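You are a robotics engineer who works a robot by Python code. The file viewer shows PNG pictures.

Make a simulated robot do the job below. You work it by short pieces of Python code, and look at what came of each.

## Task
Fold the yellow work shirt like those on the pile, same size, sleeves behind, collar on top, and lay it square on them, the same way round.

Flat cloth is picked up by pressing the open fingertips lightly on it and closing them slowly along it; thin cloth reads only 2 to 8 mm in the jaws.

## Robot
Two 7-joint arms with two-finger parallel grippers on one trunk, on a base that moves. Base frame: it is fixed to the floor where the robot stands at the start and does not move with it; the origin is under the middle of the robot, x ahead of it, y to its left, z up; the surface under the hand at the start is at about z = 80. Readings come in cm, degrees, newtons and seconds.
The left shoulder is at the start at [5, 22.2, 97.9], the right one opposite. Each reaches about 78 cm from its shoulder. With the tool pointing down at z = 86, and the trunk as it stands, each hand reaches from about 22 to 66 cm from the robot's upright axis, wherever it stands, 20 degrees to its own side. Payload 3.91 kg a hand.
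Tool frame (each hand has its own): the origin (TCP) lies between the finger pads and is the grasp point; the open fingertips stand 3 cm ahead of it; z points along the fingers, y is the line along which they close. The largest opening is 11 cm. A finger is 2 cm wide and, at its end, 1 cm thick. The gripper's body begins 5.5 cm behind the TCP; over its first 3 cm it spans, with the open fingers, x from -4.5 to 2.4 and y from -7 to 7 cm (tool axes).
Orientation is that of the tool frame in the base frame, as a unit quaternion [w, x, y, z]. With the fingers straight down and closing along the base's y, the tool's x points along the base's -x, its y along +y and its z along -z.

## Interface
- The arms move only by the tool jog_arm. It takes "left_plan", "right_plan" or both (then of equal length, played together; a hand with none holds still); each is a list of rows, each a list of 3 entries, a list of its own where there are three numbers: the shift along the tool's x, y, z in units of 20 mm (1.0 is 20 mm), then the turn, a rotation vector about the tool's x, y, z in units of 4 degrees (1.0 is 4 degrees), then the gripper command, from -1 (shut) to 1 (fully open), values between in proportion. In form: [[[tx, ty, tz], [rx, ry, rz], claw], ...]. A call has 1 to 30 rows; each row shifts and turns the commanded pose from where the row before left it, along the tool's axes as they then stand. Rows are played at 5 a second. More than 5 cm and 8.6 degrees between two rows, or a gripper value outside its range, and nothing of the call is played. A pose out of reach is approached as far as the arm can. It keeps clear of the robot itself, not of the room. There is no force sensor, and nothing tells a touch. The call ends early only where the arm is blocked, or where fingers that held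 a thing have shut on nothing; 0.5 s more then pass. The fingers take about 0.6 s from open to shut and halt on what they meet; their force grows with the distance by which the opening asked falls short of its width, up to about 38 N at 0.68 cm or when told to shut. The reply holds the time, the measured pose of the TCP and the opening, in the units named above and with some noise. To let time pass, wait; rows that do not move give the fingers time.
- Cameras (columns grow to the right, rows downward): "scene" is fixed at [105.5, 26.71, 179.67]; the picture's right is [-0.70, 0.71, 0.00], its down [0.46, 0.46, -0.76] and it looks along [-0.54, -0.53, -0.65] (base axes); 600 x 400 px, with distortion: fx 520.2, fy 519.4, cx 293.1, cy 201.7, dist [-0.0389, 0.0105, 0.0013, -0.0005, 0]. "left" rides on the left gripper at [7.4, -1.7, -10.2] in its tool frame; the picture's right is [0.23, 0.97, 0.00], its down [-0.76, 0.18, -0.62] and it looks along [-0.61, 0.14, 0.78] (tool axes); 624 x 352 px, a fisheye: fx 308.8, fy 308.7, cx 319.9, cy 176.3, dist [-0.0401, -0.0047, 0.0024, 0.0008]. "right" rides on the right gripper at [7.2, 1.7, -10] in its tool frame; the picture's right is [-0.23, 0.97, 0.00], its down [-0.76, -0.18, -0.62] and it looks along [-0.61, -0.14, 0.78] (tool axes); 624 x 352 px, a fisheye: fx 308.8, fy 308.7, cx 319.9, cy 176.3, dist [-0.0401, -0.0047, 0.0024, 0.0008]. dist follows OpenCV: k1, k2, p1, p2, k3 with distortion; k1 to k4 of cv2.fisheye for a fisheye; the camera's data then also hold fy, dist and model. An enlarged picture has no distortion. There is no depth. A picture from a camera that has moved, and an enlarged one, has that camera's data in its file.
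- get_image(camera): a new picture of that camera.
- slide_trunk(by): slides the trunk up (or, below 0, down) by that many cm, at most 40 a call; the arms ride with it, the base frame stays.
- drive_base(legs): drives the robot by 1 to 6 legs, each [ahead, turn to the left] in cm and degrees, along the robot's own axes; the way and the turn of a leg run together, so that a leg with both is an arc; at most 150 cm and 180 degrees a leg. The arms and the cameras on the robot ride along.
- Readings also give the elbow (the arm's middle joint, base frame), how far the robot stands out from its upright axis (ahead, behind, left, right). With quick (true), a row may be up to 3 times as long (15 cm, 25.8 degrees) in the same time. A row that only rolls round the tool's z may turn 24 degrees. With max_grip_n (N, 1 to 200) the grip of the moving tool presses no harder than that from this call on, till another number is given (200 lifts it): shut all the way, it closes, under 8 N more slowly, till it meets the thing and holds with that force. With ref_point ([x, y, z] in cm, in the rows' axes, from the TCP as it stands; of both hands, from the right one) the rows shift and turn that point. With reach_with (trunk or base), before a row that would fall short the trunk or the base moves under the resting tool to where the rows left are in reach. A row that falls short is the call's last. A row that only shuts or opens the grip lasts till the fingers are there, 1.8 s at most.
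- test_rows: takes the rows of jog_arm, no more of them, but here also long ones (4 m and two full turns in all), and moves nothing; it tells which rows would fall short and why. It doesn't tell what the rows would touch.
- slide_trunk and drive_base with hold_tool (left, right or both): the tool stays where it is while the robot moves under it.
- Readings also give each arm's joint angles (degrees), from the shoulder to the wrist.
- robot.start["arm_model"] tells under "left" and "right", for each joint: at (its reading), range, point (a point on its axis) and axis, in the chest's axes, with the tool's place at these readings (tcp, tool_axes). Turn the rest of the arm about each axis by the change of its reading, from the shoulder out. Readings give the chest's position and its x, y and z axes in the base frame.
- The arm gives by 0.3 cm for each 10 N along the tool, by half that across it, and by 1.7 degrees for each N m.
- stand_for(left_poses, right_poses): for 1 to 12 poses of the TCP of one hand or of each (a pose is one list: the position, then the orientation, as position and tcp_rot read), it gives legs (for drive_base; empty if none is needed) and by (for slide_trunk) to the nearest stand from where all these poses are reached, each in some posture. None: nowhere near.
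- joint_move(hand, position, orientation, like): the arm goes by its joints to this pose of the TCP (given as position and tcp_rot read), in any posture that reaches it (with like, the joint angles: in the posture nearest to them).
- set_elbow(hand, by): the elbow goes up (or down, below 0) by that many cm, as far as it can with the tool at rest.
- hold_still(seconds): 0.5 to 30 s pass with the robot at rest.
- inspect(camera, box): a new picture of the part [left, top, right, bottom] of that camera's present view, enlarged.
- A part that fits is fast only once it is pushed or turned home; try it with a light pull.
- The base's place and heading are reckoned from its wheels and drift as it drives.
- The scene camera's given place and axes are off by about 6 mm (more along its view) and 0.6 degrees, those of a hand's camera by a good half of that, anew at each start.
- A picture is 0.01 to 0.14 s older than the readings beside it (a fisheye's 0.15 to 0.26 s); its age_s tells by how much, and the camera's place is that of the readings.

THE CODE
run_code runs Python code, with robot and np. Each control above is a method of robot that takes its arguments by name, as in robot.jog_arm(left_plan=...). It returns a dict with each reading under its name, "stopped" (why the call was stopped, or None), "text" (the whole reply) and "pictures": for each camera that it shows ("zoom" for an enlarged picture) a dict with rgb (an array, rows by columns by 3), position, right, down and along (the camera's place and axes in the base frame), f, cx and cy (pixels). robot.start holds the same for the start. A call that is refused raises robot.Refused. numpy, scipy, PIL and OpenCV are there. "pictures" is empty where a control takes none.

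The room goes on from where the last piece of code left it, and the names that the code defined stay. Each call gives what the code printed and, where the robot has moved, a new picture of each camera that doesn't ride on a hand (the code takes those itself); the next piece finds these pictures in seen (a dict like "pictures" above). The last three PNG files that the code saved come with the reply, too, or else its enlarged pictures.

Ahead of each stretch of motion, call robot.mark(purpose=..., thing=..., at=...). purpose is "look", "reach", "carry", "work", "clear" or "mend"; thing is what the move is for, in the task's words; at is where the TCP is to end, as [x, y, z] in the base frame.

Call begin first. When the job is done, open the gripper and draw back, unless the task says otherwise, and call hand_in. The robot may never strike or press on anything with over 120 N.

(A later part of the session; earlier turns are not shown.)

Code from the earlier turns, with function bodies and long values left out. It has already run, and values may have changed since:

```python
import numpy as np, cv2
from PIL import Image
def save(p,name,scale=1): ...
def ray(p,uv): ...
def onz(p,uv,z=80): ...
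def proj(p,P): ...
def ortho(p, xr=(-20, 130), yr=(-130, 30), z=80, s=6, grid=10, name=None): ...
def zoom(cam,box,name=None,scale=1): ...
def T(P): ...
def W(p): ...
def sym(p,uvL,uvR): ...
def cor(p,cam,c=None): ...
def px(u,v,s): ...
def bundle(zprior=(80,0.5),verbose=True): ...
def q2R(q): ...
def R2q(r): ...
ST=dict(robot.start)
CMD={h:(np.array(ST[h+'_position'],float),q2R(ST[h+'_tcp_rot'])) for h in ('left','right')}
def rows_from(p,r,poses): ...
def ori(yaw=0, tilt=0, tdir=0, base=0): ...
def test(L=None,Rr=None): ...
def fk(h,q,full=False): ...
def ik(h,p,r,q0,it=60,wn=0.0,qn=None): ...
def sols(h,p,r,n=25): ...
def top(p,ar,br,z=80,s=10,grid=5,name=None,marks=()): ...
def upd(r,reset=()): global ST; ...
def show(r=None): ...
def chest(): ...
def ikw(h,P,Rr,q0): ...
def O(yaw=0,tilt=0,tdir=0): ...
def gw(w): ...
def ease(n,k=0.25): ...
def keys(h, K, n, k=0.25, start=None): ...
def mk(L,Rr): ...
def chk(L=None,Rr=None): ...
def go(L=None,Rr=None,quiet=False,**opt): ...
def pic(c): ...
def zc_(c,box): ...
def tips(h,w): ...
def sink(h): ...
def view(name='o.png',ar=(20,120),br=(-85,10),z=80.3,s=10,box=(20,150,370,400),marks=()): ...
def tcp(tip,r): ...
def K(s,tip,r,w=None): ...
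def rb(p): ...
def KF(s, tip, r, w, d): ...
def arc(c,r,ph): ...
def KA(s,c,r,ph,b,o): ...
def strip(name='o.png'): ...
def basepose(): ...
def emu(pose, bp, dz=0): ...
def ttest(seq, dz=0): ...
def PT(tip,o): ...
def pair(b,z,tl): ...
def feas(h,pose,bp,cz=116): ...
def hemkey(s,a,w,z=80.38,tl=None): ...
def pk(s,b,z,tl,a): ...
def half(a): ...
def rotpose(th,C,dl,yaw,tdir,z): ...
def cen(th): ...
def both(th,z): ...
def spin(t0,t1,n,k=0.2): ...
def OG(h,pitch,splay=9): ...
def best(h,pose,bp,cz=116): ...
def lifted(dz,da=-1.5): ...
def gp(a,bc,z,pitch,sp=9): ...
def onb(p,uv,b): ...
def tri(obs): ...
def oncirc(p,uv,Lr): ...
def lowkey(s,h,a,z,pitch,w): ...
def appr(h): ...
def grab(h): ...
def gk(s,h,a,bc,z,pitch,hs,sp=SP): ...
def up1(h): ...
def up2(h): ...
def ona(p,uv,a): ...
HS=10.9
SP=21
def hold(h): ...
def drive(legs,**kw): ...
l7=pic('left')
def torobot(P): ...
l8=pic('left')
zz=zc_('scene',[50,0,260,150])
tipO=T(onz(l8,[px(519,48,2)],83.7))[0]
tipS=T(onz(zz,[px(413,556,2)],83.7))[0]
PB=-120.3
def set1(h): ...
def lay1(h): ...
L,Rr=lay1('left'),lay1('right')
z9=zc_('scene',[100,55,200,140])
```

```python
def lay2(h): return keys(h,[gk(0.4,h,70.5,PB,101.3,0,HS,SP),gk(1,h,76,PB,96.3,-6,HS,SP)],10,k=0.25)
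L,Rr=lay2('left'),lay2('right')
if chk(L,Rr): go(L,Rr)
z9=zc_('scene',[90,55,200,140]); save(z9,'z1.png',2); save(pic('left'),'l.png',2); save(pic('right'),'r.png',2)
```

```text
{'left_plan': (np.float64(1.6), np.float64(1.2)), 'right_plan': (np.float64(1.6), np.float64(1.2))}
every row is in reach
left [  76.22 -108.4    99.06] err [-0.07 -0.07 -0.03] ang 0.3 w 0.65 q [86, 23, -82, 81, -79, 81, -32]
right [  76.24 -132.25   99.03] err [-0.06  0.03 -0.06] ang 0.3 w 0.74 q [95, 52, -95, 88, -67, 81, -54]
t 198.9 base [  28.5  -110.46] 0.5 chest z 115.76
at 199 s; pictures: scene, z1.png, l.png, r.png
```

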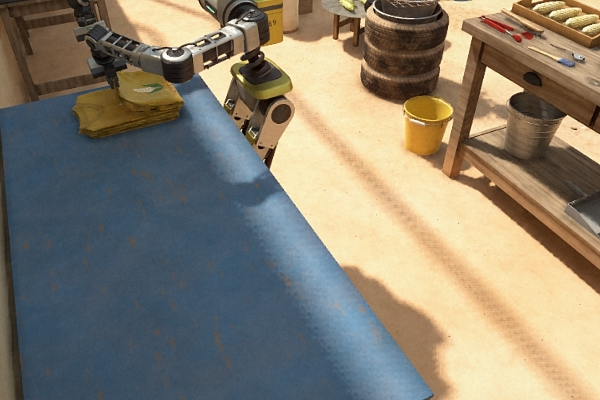

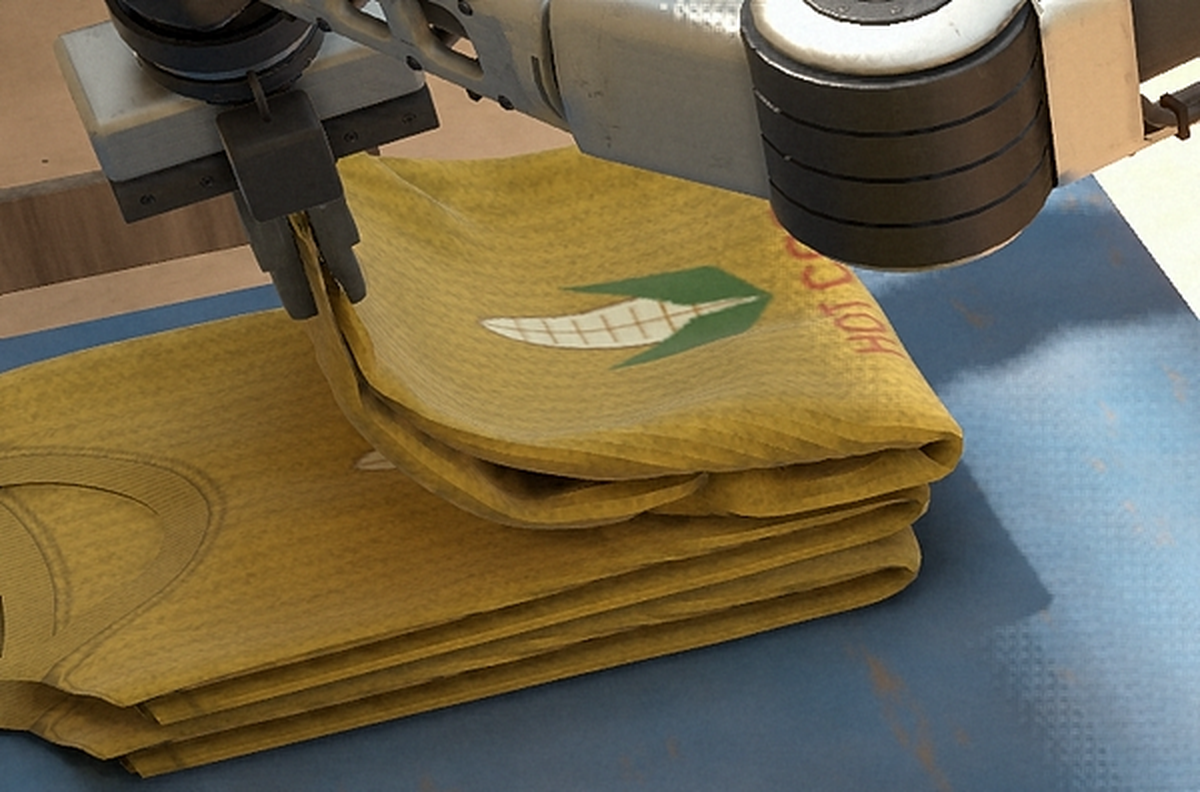

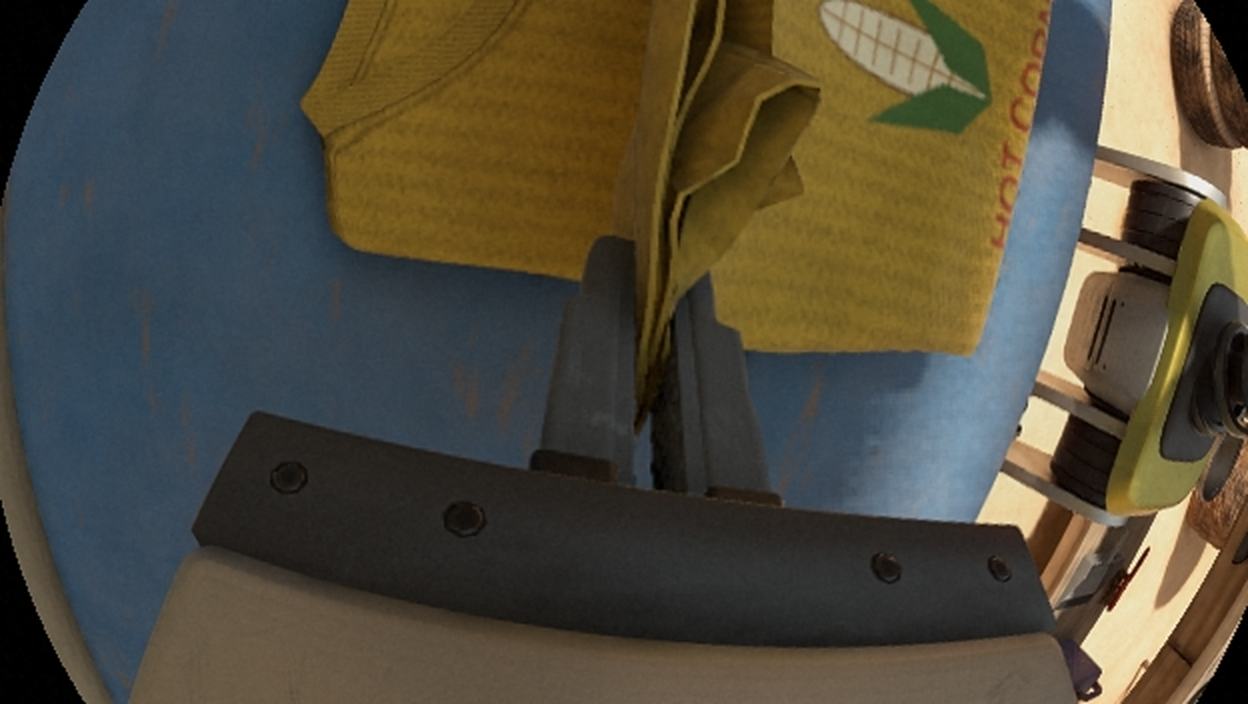

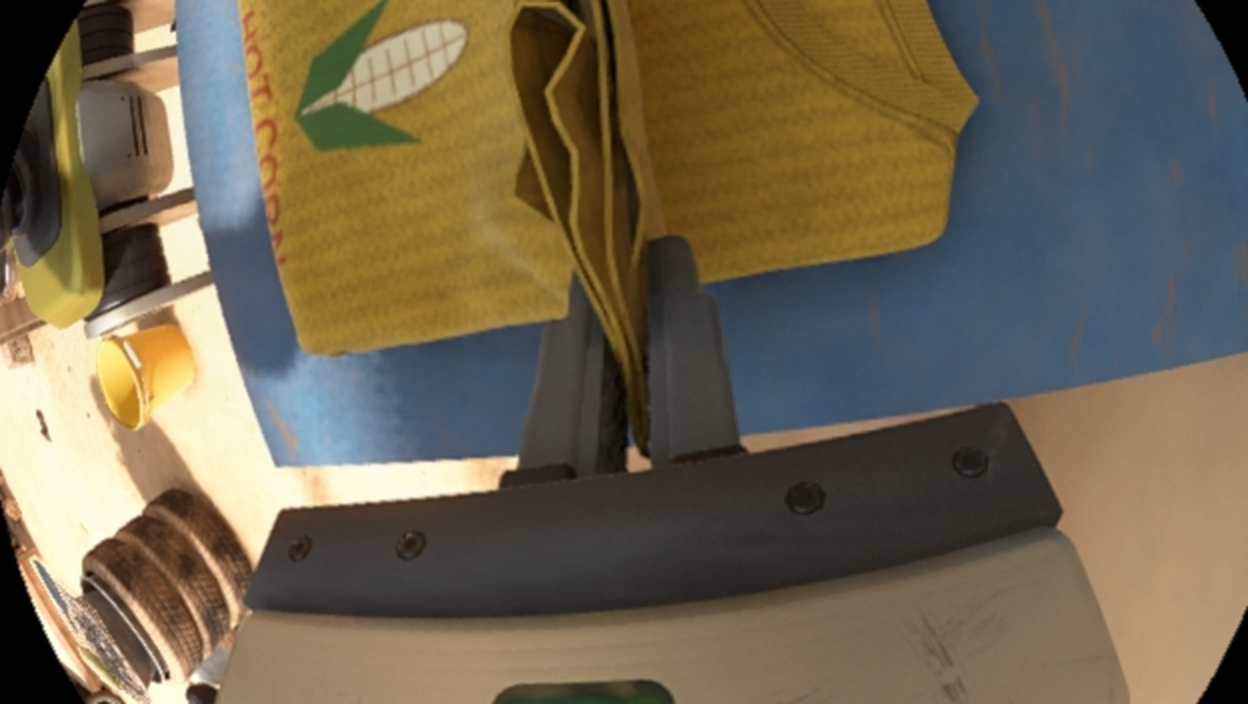

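```python
def lay3(h): return keys(h,[gk(0.5,h,80.8,PB,92,-11,HS,SP),gk(1,h,84.2,PB,87.0,-14,HS,SP)],10,k=0.25)
L,Rr=lay3('left'),lay3('right')
if chk(L,Rr): go(L,Rr)
z9=zc_('scene',[70,55,200,145]); save(z9,'z1.png',2); save(pic('left'),'l.png',2); save(pic('right'),'r.png',2)
```

```text
{'left_plan': (np.float64(1.6), np.float64(1.2)), 'right_plan': (np.float64(1.6), np.float64(1.2))}
every row is in reach
left [  84.77 -108.33   89.71] err [-0.11 -0.01 -0.01] ang 0.2 w 0.65 q [80, -3, -83, 22, -76, 87, -65]
right [  84.81 -132.23   89.71] err [-0.07  0.05 -0.01] ang 0.4 w 0.74 q [83, 26, -95, 39, -64, 88, -77]
t 201.6 base [  28.49 -110.45] 0.5 chest z 115.76
at 202 s; pictures: scene, z1.png, l.png, r.png
```

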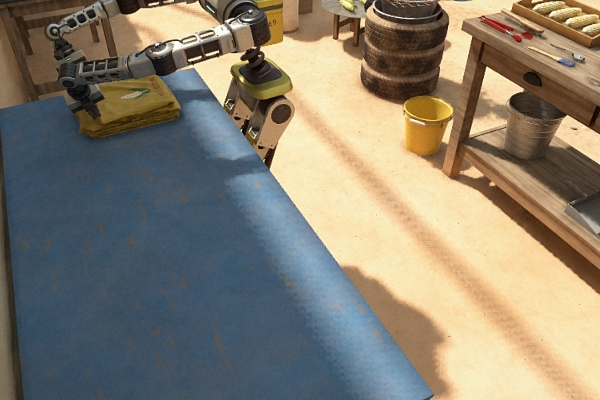

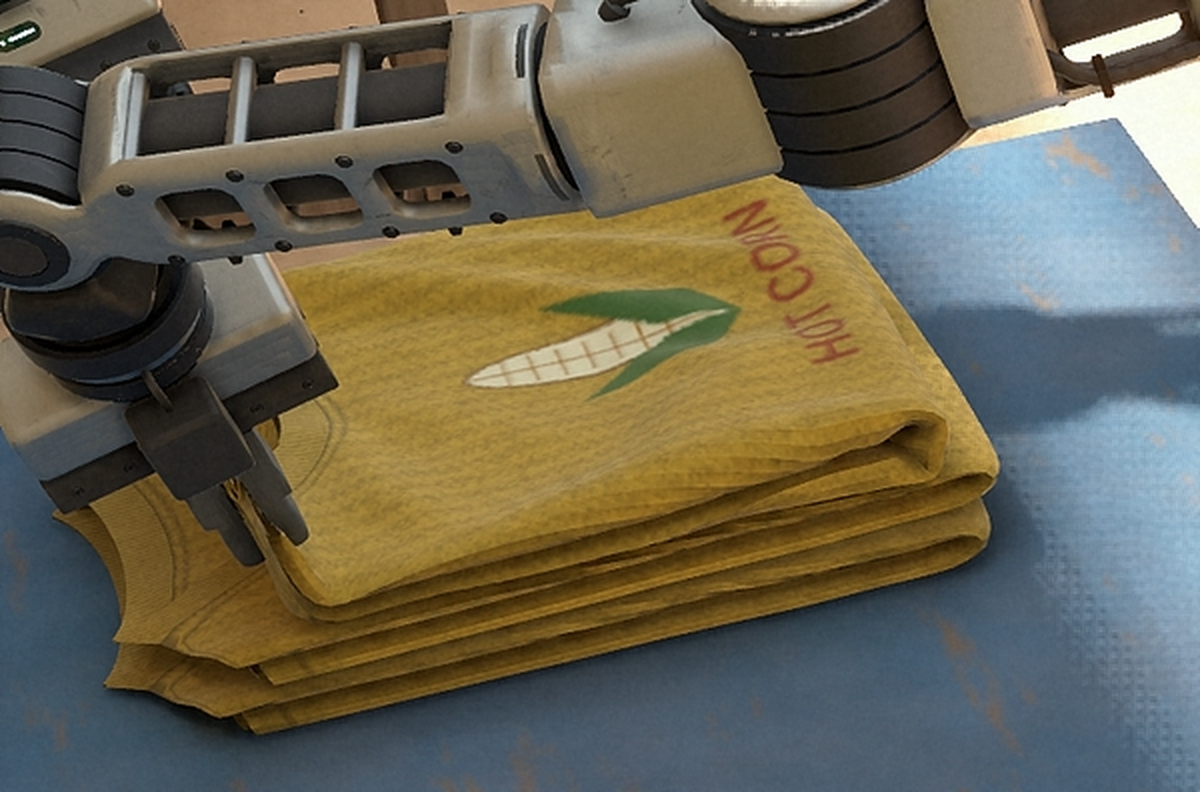

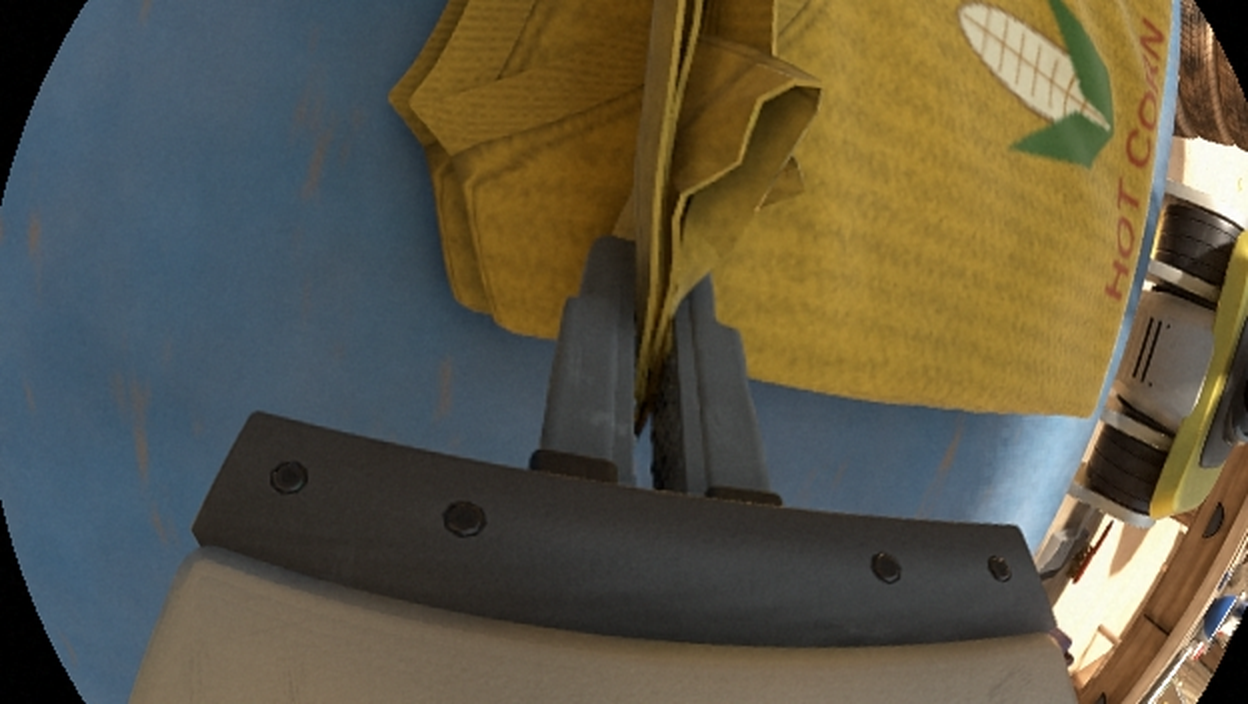

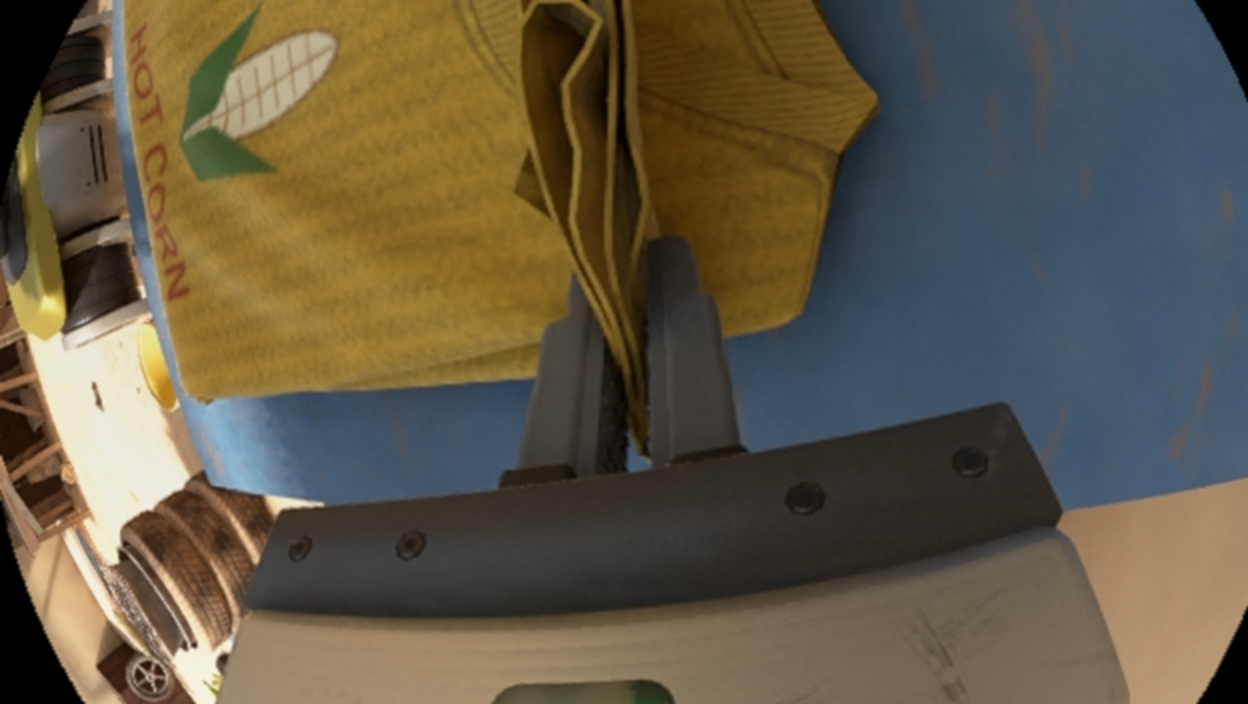

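```python
for b in (-104.5,-105.5): print(b,'mine',onb(z9,[px(947,430,2),px(940,478,2),px(330,620,2)],b).round(1).tolist(),'pile',onb(z9,[px(999,470,2),px(990,530,2),px(240,665,2)],b).round(1).tolist())
z10=zc_('scene',[130,70,195,125]); save(z10,'z1.png',2)
l9=pic('left'); r9=pic('right')
print('corn tip',tri([(l9,px(963,5,2)),(r9,px(335,36,2))]),'stem',tri([(l9,px(1113,133,2)),(r9,px(181,138,2))]))
a_=top(l9,(50,100),(-140,-98),z=86.3,s=16); b_=top(r9,(50,100),(-140,-98),z=86.3,s=16)
Image.fromarray(np.hstack([a_,b_])).save('o.png')
```

```text
-104.5 mine [[58.3, -104.5, 86.8], [58.9, -104.5, 84.7], [83.4, -104.5, 84.6]] pile [[56.5, -104.5, 84.4], [57.2, -104.5, 81.8], [87.1, -104.5, 83.5]]
-105.5 mine [[58.1, -105.5, 86.2], [58.7, -105.5, 84.1], [83.3, -105.5, 84.0]] pile [[56.3, -105.5, 83.9], [57.0, -105.5, 81.2], [87.0, -105.5, 83.0]]
corn tip (array([  74.79, -120.81,   86.17]), [0.05, 0.05]) stem (array([  62.98, -120.4 ,   86.33]), [0.04, 0.04])
at 202 s; pictures: z1.png, o.png
```

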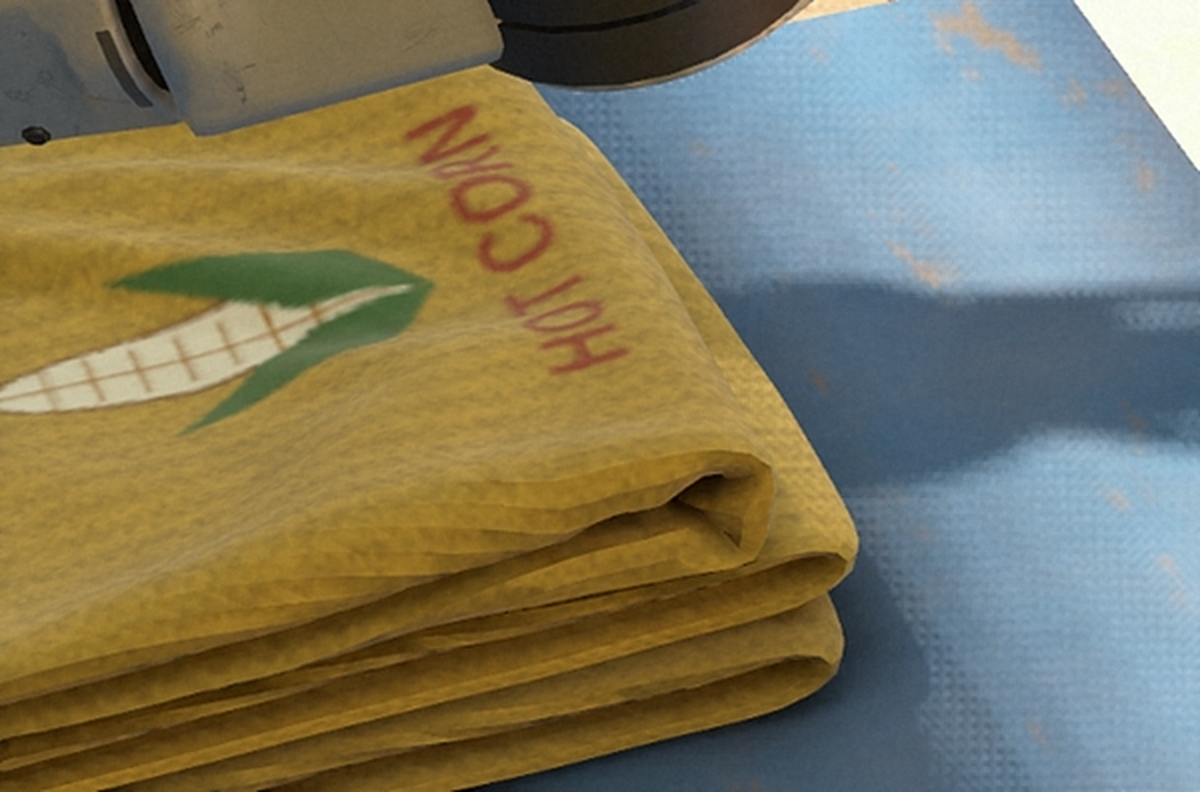

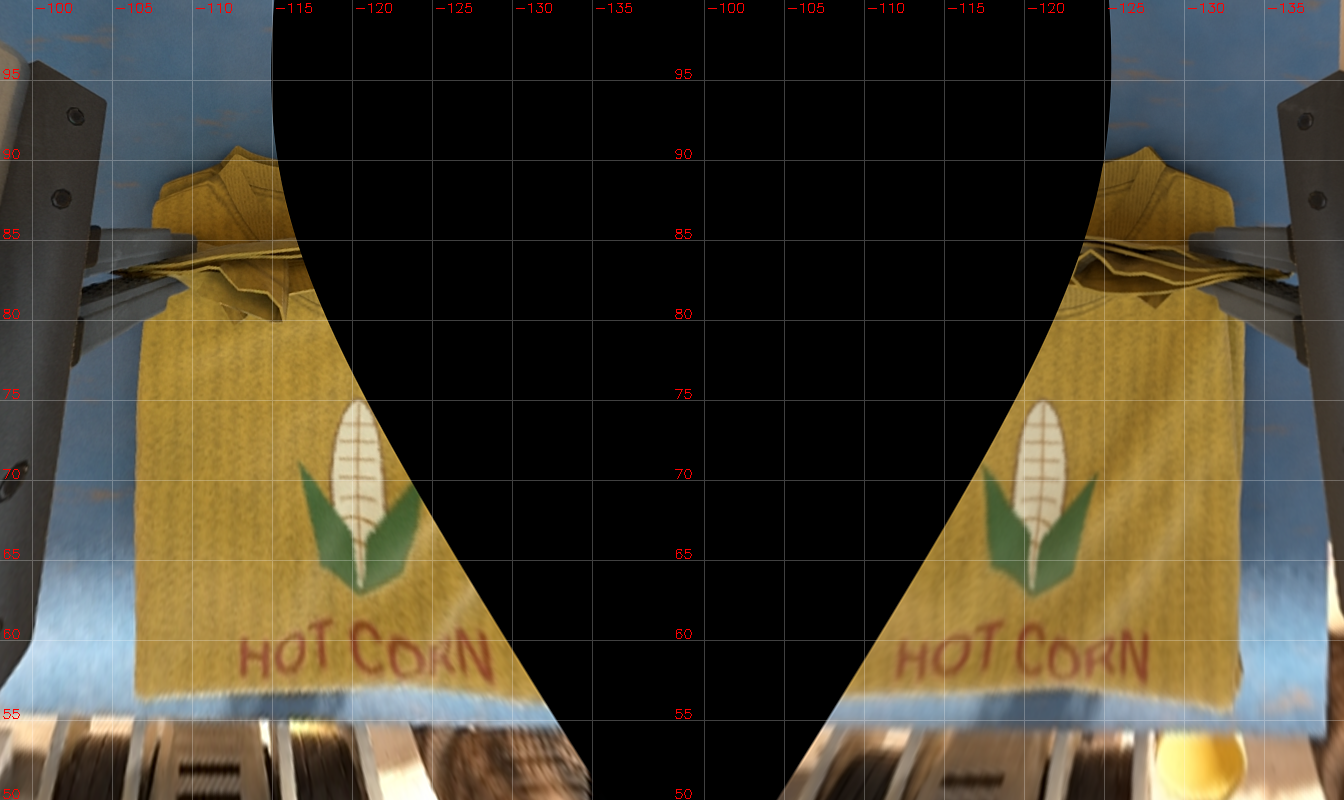

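```python
show()
p=zc_('scene',[70,55,200,145]); save(p,'s.png',1)
pl=pic('left'); save(pl,'l.png',2)
pr=pic('right'); save(pr,'r.png',2)
```

```text
left [  84.77 -108.33   89.71] err [-0.11 -0.01 -0.01] ang 0.2 w 0.65 q [80, -3, -83, 22, -76, 87, -65]
right [  84.81 -132.23   89.71] err [-0.07  0.05 -0.01] ang 0.4 w 0.74 q [83, 26, -95, 39, -64, 88, -77]
t 201.6 base [  28.49 -110.45] 0.5 chest z 115.76
at 202 s; pictures: s.png, l.png, r.png
```

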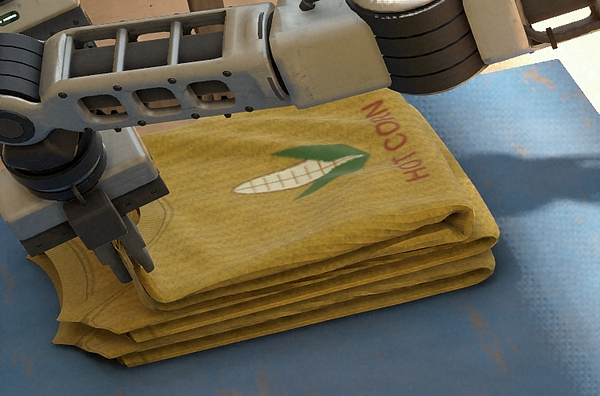

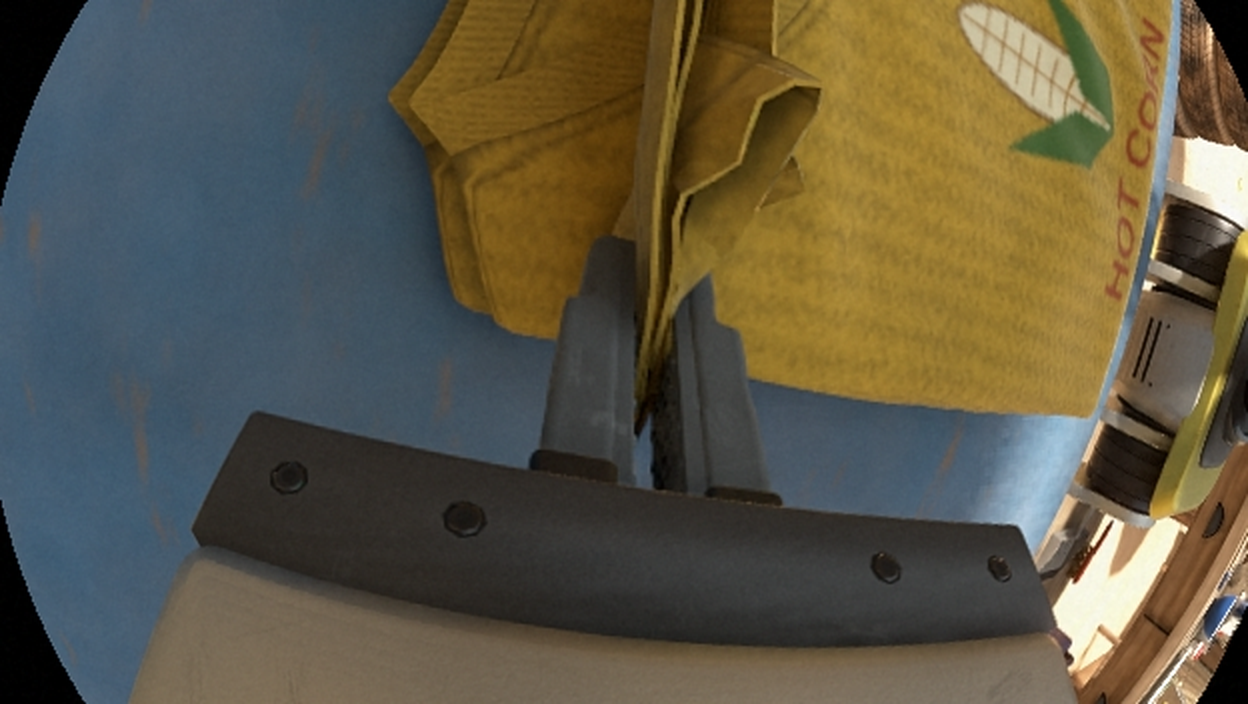

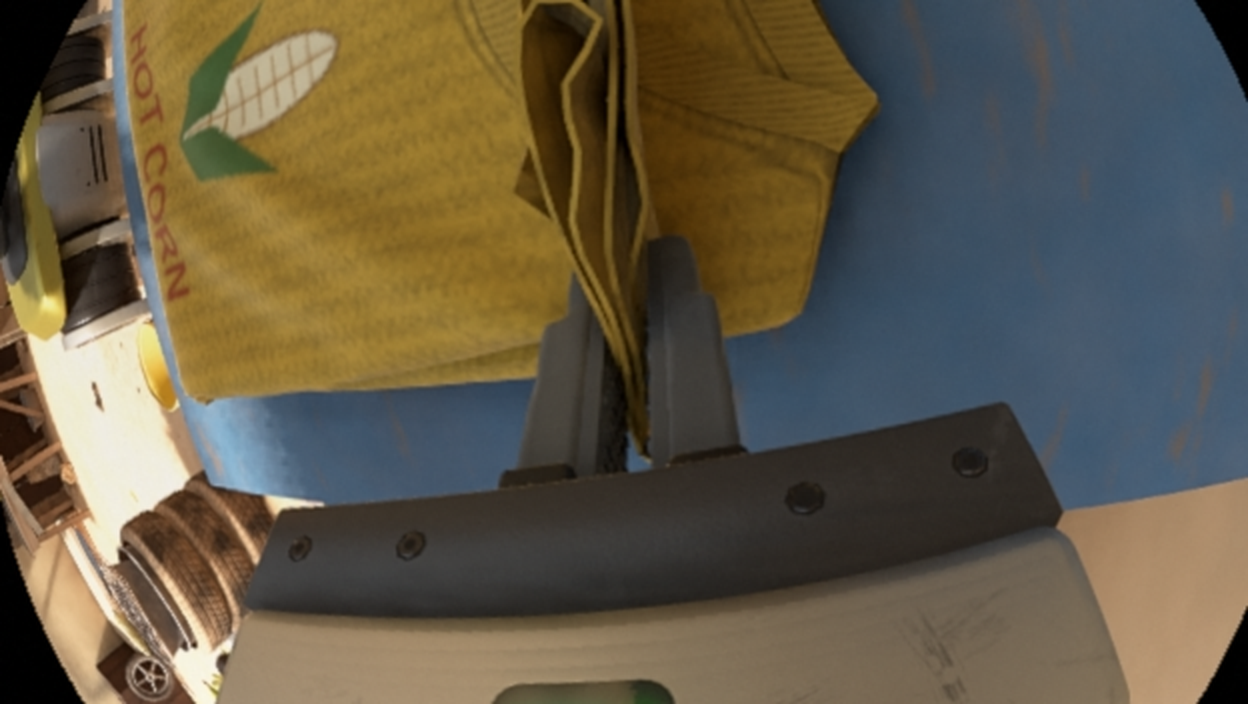

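```python
def kf(s,h,a,hs,z,pitch,w,sp=21): return KF(s,(a,PB+(hs if h=='left' else -hs),z),OG(h,pitch,sp),w,(-1,0,0))
pl={}
for h in ('left','right'):
    sg=1 if h=='left' else -1
    ks=[K(0.3,(84.25,PB+sg*10.9,87.1),OG(h,-13.5,21),3.0),
        kf(0.65,h,84.3,10.9,88.0,-7,6.0),
        kf(1.0,h,86.0,10.6,88.3,-1,7.5)]
    pl[h]=keys(h,ks,9,0.15)
ok=chk(pl['left'],pl['right'])
for x in pl['left']: print(T(x[0]).round(1),round(x[2],2))
```

```text
{'left_plan': (np.float64(1.3), np.float64(2.3)), 'right_plan': (np.float64(1.3), np.float64(2.3))}
left hand would fall short: row 7 (row 7: joint 4 at its end (1 is at the shoulder); short by 1.0 cm and 2.0 degrees; the last pose is in reach with the trunk moved by -5.0 cm; with reach_with the robot looks for a place from which the rows are in reach)
[  84.9 -108.3   89.7] -0.88
[  84.9 -108.3   89.8] -0.66
[  84.9 -108.3   89.8] -0.43
[  85.6 -108.3   90. ] -0.24
[  86.9 -108.3   90.2] -0.05
[  87.9 -108.3   90.5] 0.12
[  88.7 -108.4   90.7] 0.22
[  89.4 -108.5   90.9] 0.31
[  89.8 -108.6   91. ] 0.36
at 202 s; pictures: scene
```

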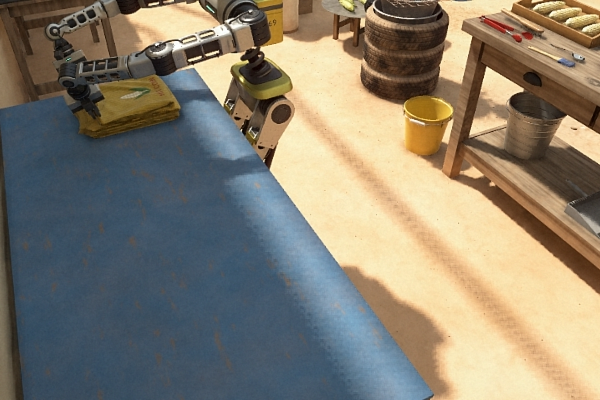

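```python
am=robot.start['arm_model']['left']
print(am.keys() if isinstance(am,dict) else am)
print(am)
for (p1,p2,w1,w2) in [(-5,4,5.5,6.5),(-3,7,5.5,6.5),(-2,10,6,7)]:
    pl={}
    for h in ('left','right'):
        sg=1 if h=='left' else -1
        ks=[K(0.3,(84.25,PB+sg*10.9,87.1),OG(h,-12,21),3.0),
            kf(0.65,h,84.3,10.9,87.7,p1,w1),
            kf(1.0,h,86.0,10.6,88.0,p2,w2)]
        pl[h]=keys(h,ks,9,0.15)
    ok=chk(pl['left'],pl['right'])
```

```text
dict_keys(['at', 'range', 'point', 'axis', 'slides', 'tcp', 'tool_axes'])
{'at': [134.22, -2.81, -90.53, 49.01, -52.41, 115.19, -119.61], 'range': [[-66.0, 170.0], [-23.0, 147.0], [-147.0, 147.0], [2.0, 144.0], [-164.0, 164.0], [-115.0, 115.0], [-172.0, 172.0]], 'point': [[5.0, 15.78, 0.0], [5.0, 22.22, 0.0], [11.39, 21.79, 6.22], [26.25, 18.77, 20.65], [31.49, 12.76, 25.68], [40.26, -2.63, 34.02], [40.27, -2.63, 28.52]], 'axis': [[0.0, -1.0, 0.0], [-0.6974, 0.0, 0.7167], [-0.7158, 0.049, -0.6965], [0.6977, 0.0093, -0.7163], [-0.4479, 0.786, -0.4261], [0.8686, 0.4955, 0.0008], [-0.0009, 0.0001, 1.0]], 'slides': [False, False, False, False, False, False, False], 'tcp': [40.28, -2.63, 15.02], 'tool_axes': [[-1.0, -0.0015, -0.0009], [-0.0015, 1.0, -0.0001], [0.0009, -0.0001, -1.0]]}
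{'left_plan': (np.float64(1.1), np.float64(3.2)), 'right_plan': (np.float64(1.1), np.float64(3.2))}
every row is in reach
{'left_plan': (np.float64(1.1), np.float64(3.6)), 'right_plan': (np.float64(1.1), np.float64(3.6))}
every row is in reach
{'left_plan': (np.float64(1.2), np.float64(4.3)), 'right_plan': (np.float64(1.2), np.float64(4.3))}
every row is in reach
at 202 s; pictures: scene
```

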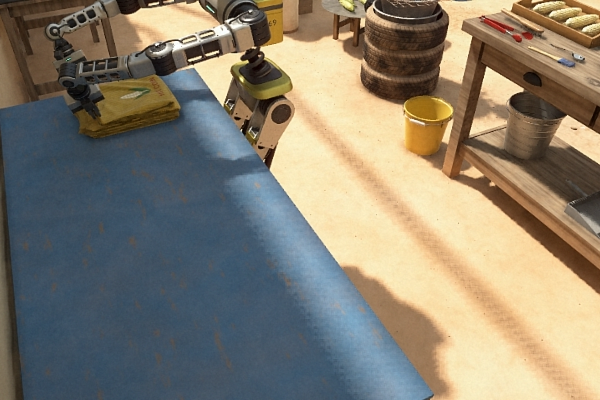

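```python
pl={}
for h in ('left','right'):
    sg=1 if h=='left' else -1
    ks=[K(0.3,(84.25,PB+sg*10.9,87.1),OG(h,-12.5,21),3.0),
        kf(0.65,h,84.3,10.9,87.8,-5,5.5),
        kf(1.0,h,86.0,10.6,88.0,4,6.5)]
    pl[h]=keys(h,ks,9,0.15)
if chk(pl['left'],pl['right']):
    robot.mark(purpose='work',thing='yellow work shirt: lay its collar end down on the pile',at=[float(v) for v in pl['right'][-1][0]])
    go(pl['left'],pl['right'])
p=zc_('scene',[70,55,200,145]); save(p,'s.png',2)
pL=pic('left'); save(pL,'l.png',2)
pR=pic('right'); save(pR,'r.png',2)
```

```text
{'left_plan': (np.float64(1.1), np.float64(3.2)), 'right_plan': (np.float64(1.1), np.float64(3.2))}
every row is in reach
left [  89.02 -108.65   91.02] err [-0.02 -0.02 -0.  ] ang 0.3 w 6.34 q [81, 3, -85, 36, -82, 72, -62]
right [  89.08 -132.01   91.06] err [ 0.03 -0.03  0.04] ang 0.3 w 6.34 q [84, 30, -94, 47, -69, 72, -77]
t 204.7 base [  28.5  -110.46] 0.5 chest z 115.76
at 205 s; pictures: scene, s.png, l.png, r.png
```

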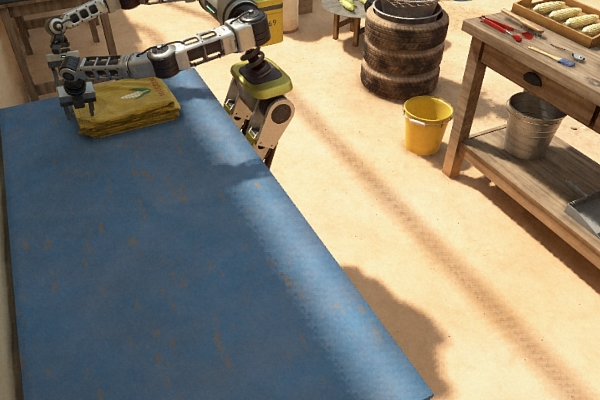

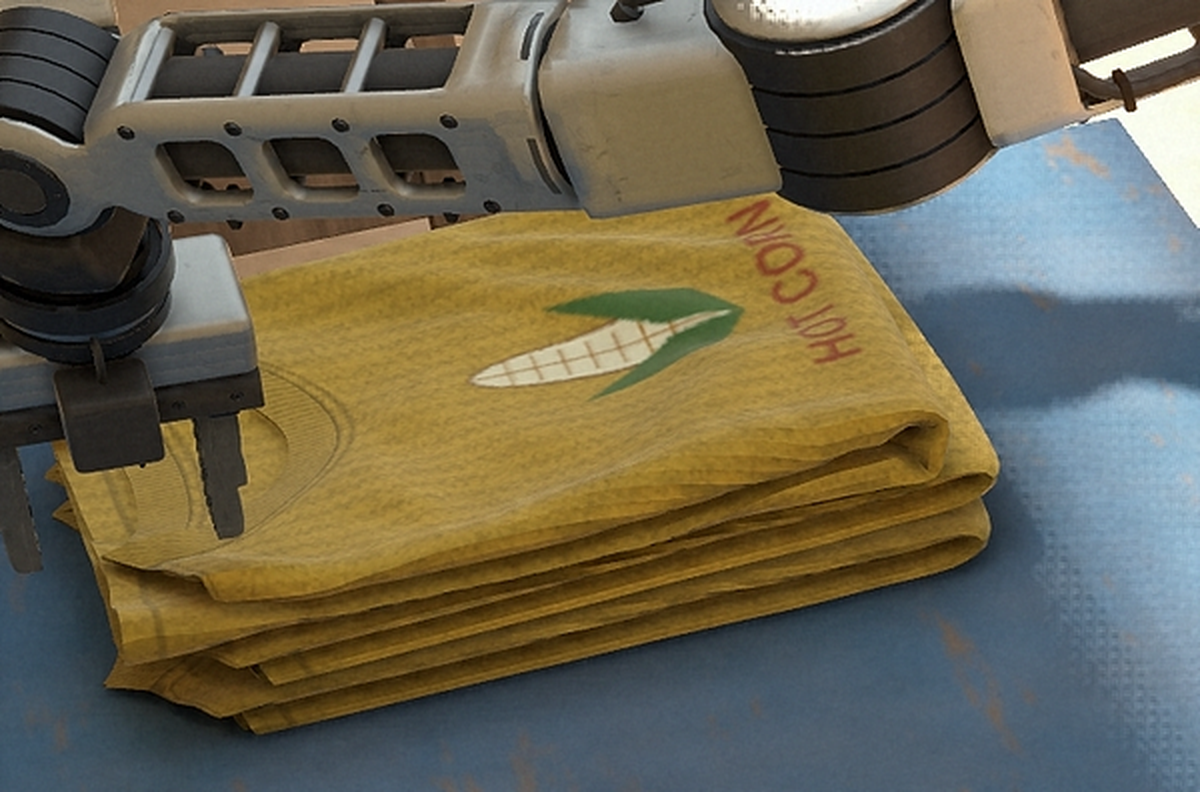

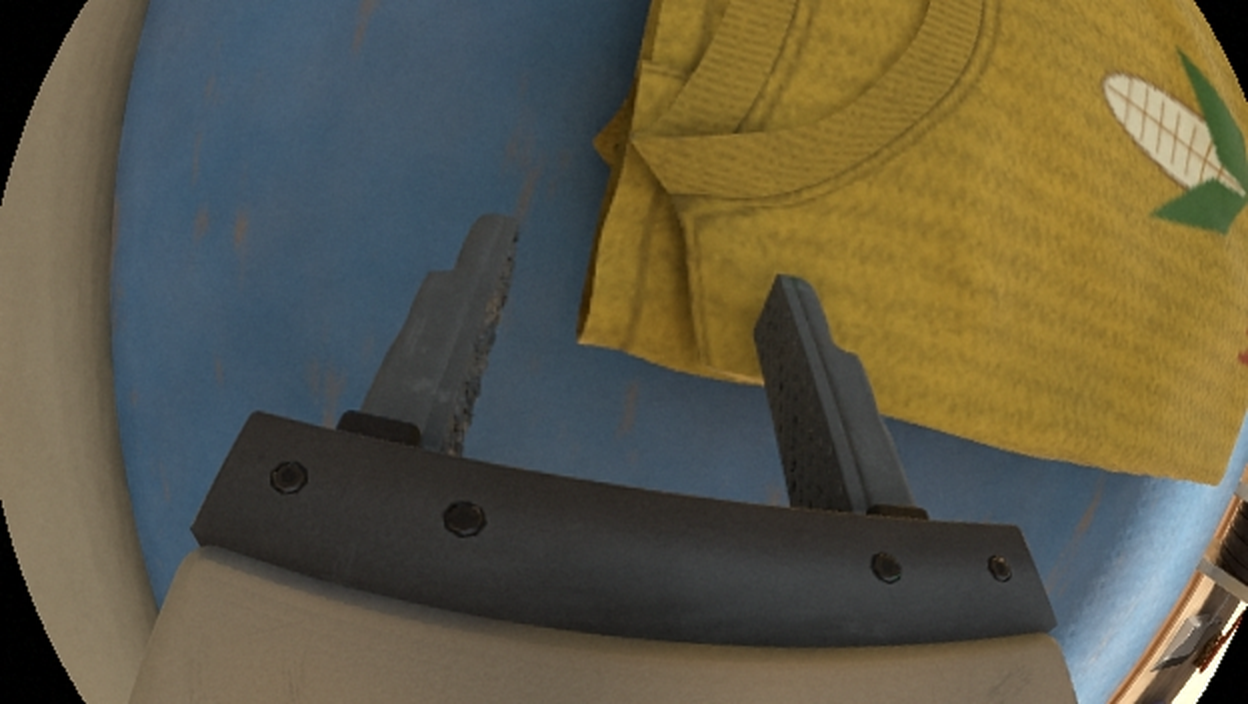

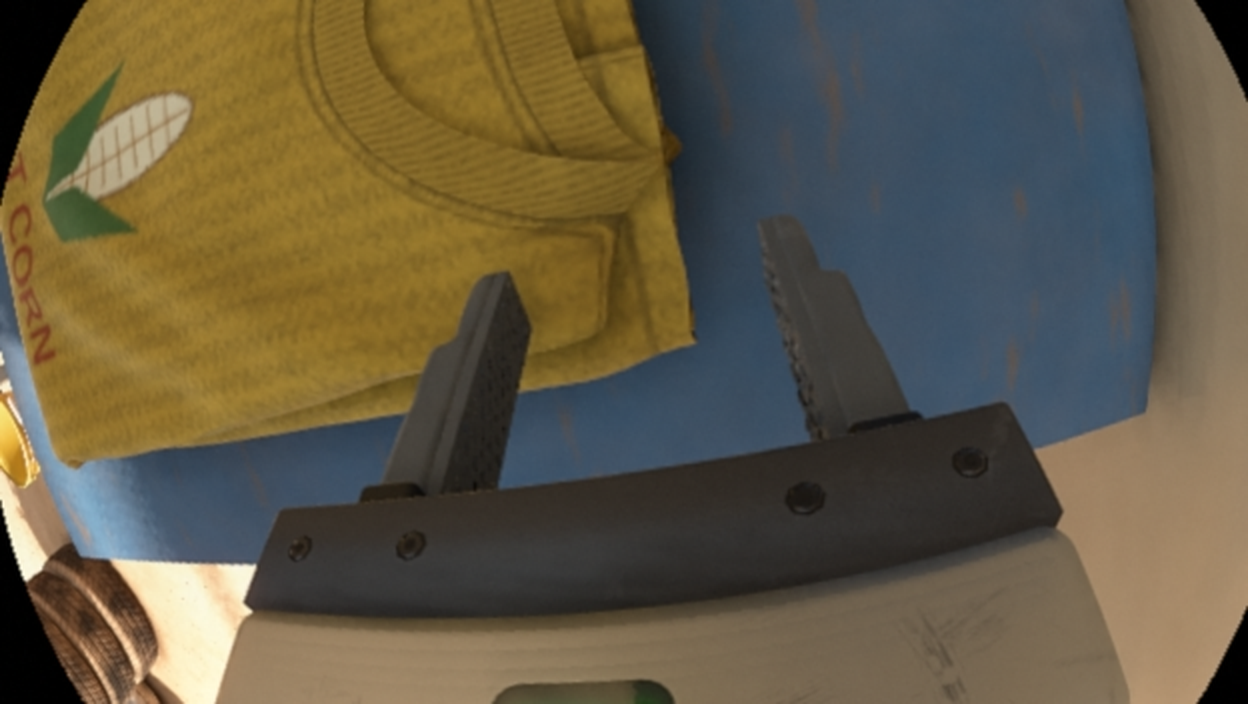

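```python
top(pL,(50,100),(-140,-98),z=86,s=16,name='tl.png')
top(pR,(50,100),(-140,-98),z=86,s=16,name='tr.png')
top(p,(50,100),(-140,-98),z=86,s=16,name='ts.png')
```

```text
at 205 s; pictures: tl.png, tr.png, ts.png
```

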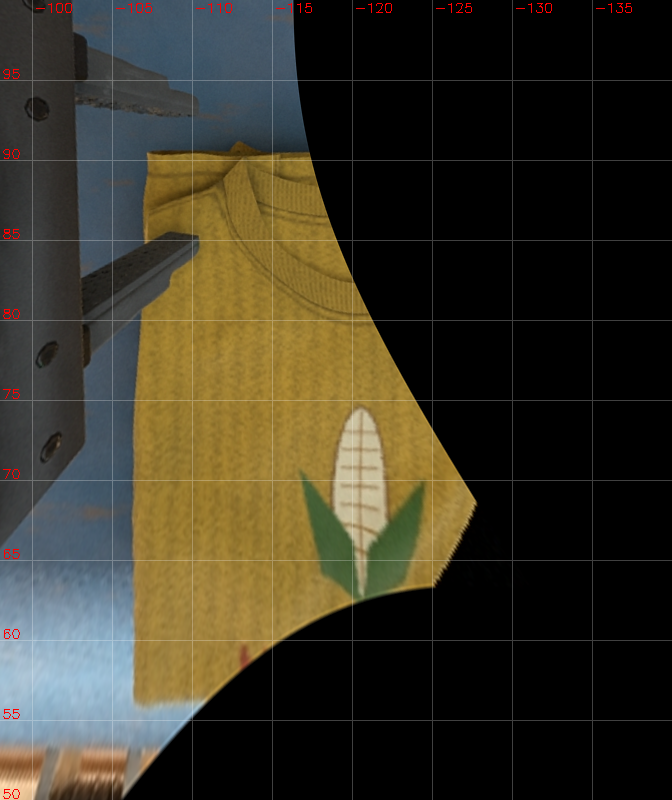

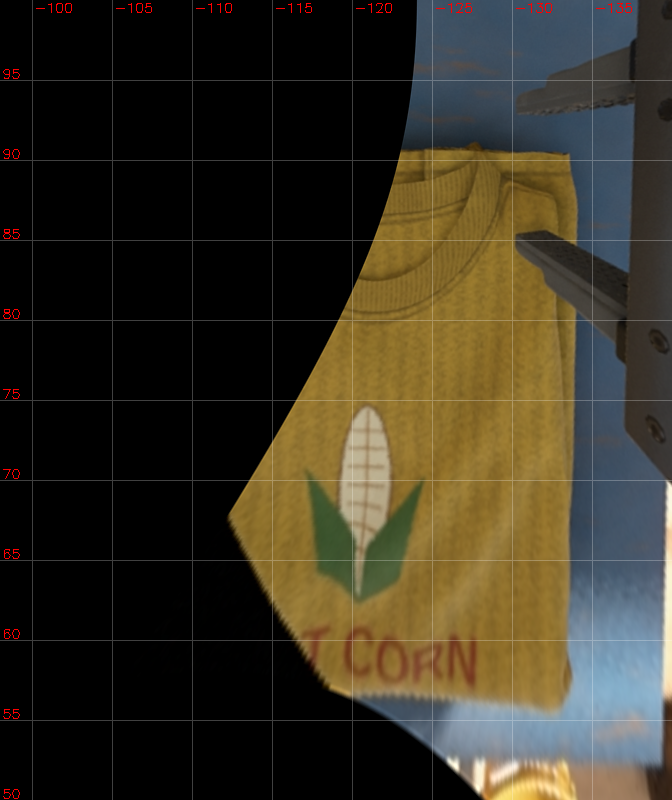

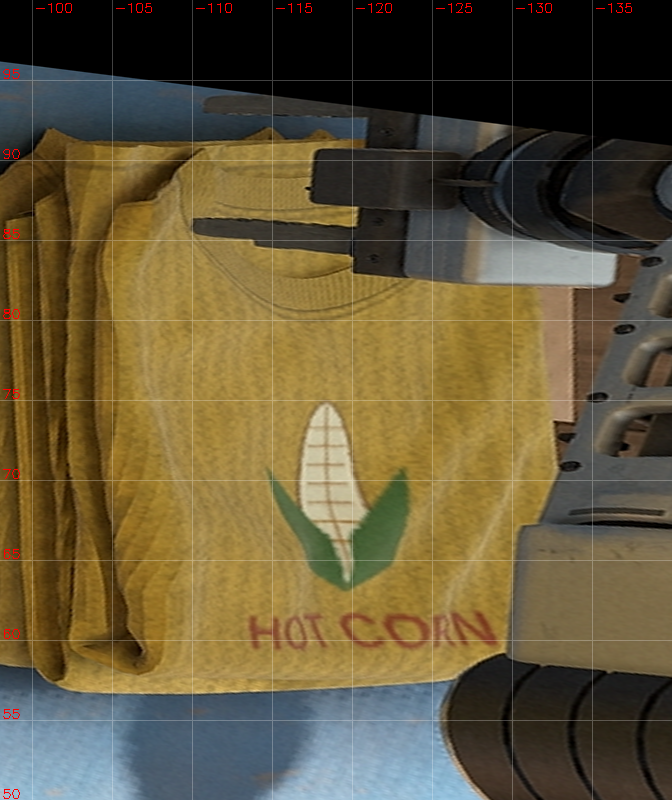

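```python
pl={}
for h in ('left','right'):
    sg=1 if h=='left' else -1
    ks=[K(0.35,(86.5,PB+sg*12.5,97),OG(h,4,20),8.5),
        K(1.0,(68,PB+(24 if sg>0 else -19),106),OG(h,3,15),11)]
    pl[h]=keys(h,ks,13,0.25)
if chk(pl['left'],pl['right']):
    robot.mark(purpose='clear',thing='yellow work shirt on the pile',at=[float(v) for v in pl['right'][-1][0]])
    go(pl['left'],pl['right'])
p=zc_('scene',[65,55,195,145]); save(p,'s.png',2)
pL=pic('left'); save(pL,'l.png',2)
pR=pic('right'); save(pR,'r.png',2)
```

```text
{'left_plan': (np.float64(3.9), np.float64(0.7)), 'right_plan': (np.float64(3.5), np.float64(0.7))}
every row is in reach
left [ 67.83 -95.47 108.85] err [-0.02  0.05 -0.04] ang 0.2 w 11.0 q [100, 50, -79, 113, -73, 90, -26]
right [  67.82 -140.12  108.9 ] err [-0.03 -0.04  0.01] ang 0.3 w 10.93 q [113, 73, -95, 108, -68, 93, -51]
t 207.9 base [  28.5  -110.46] 0.5 chest z 115.69
at 208 s; pictures: scene, s.png, l.png, r.png
```

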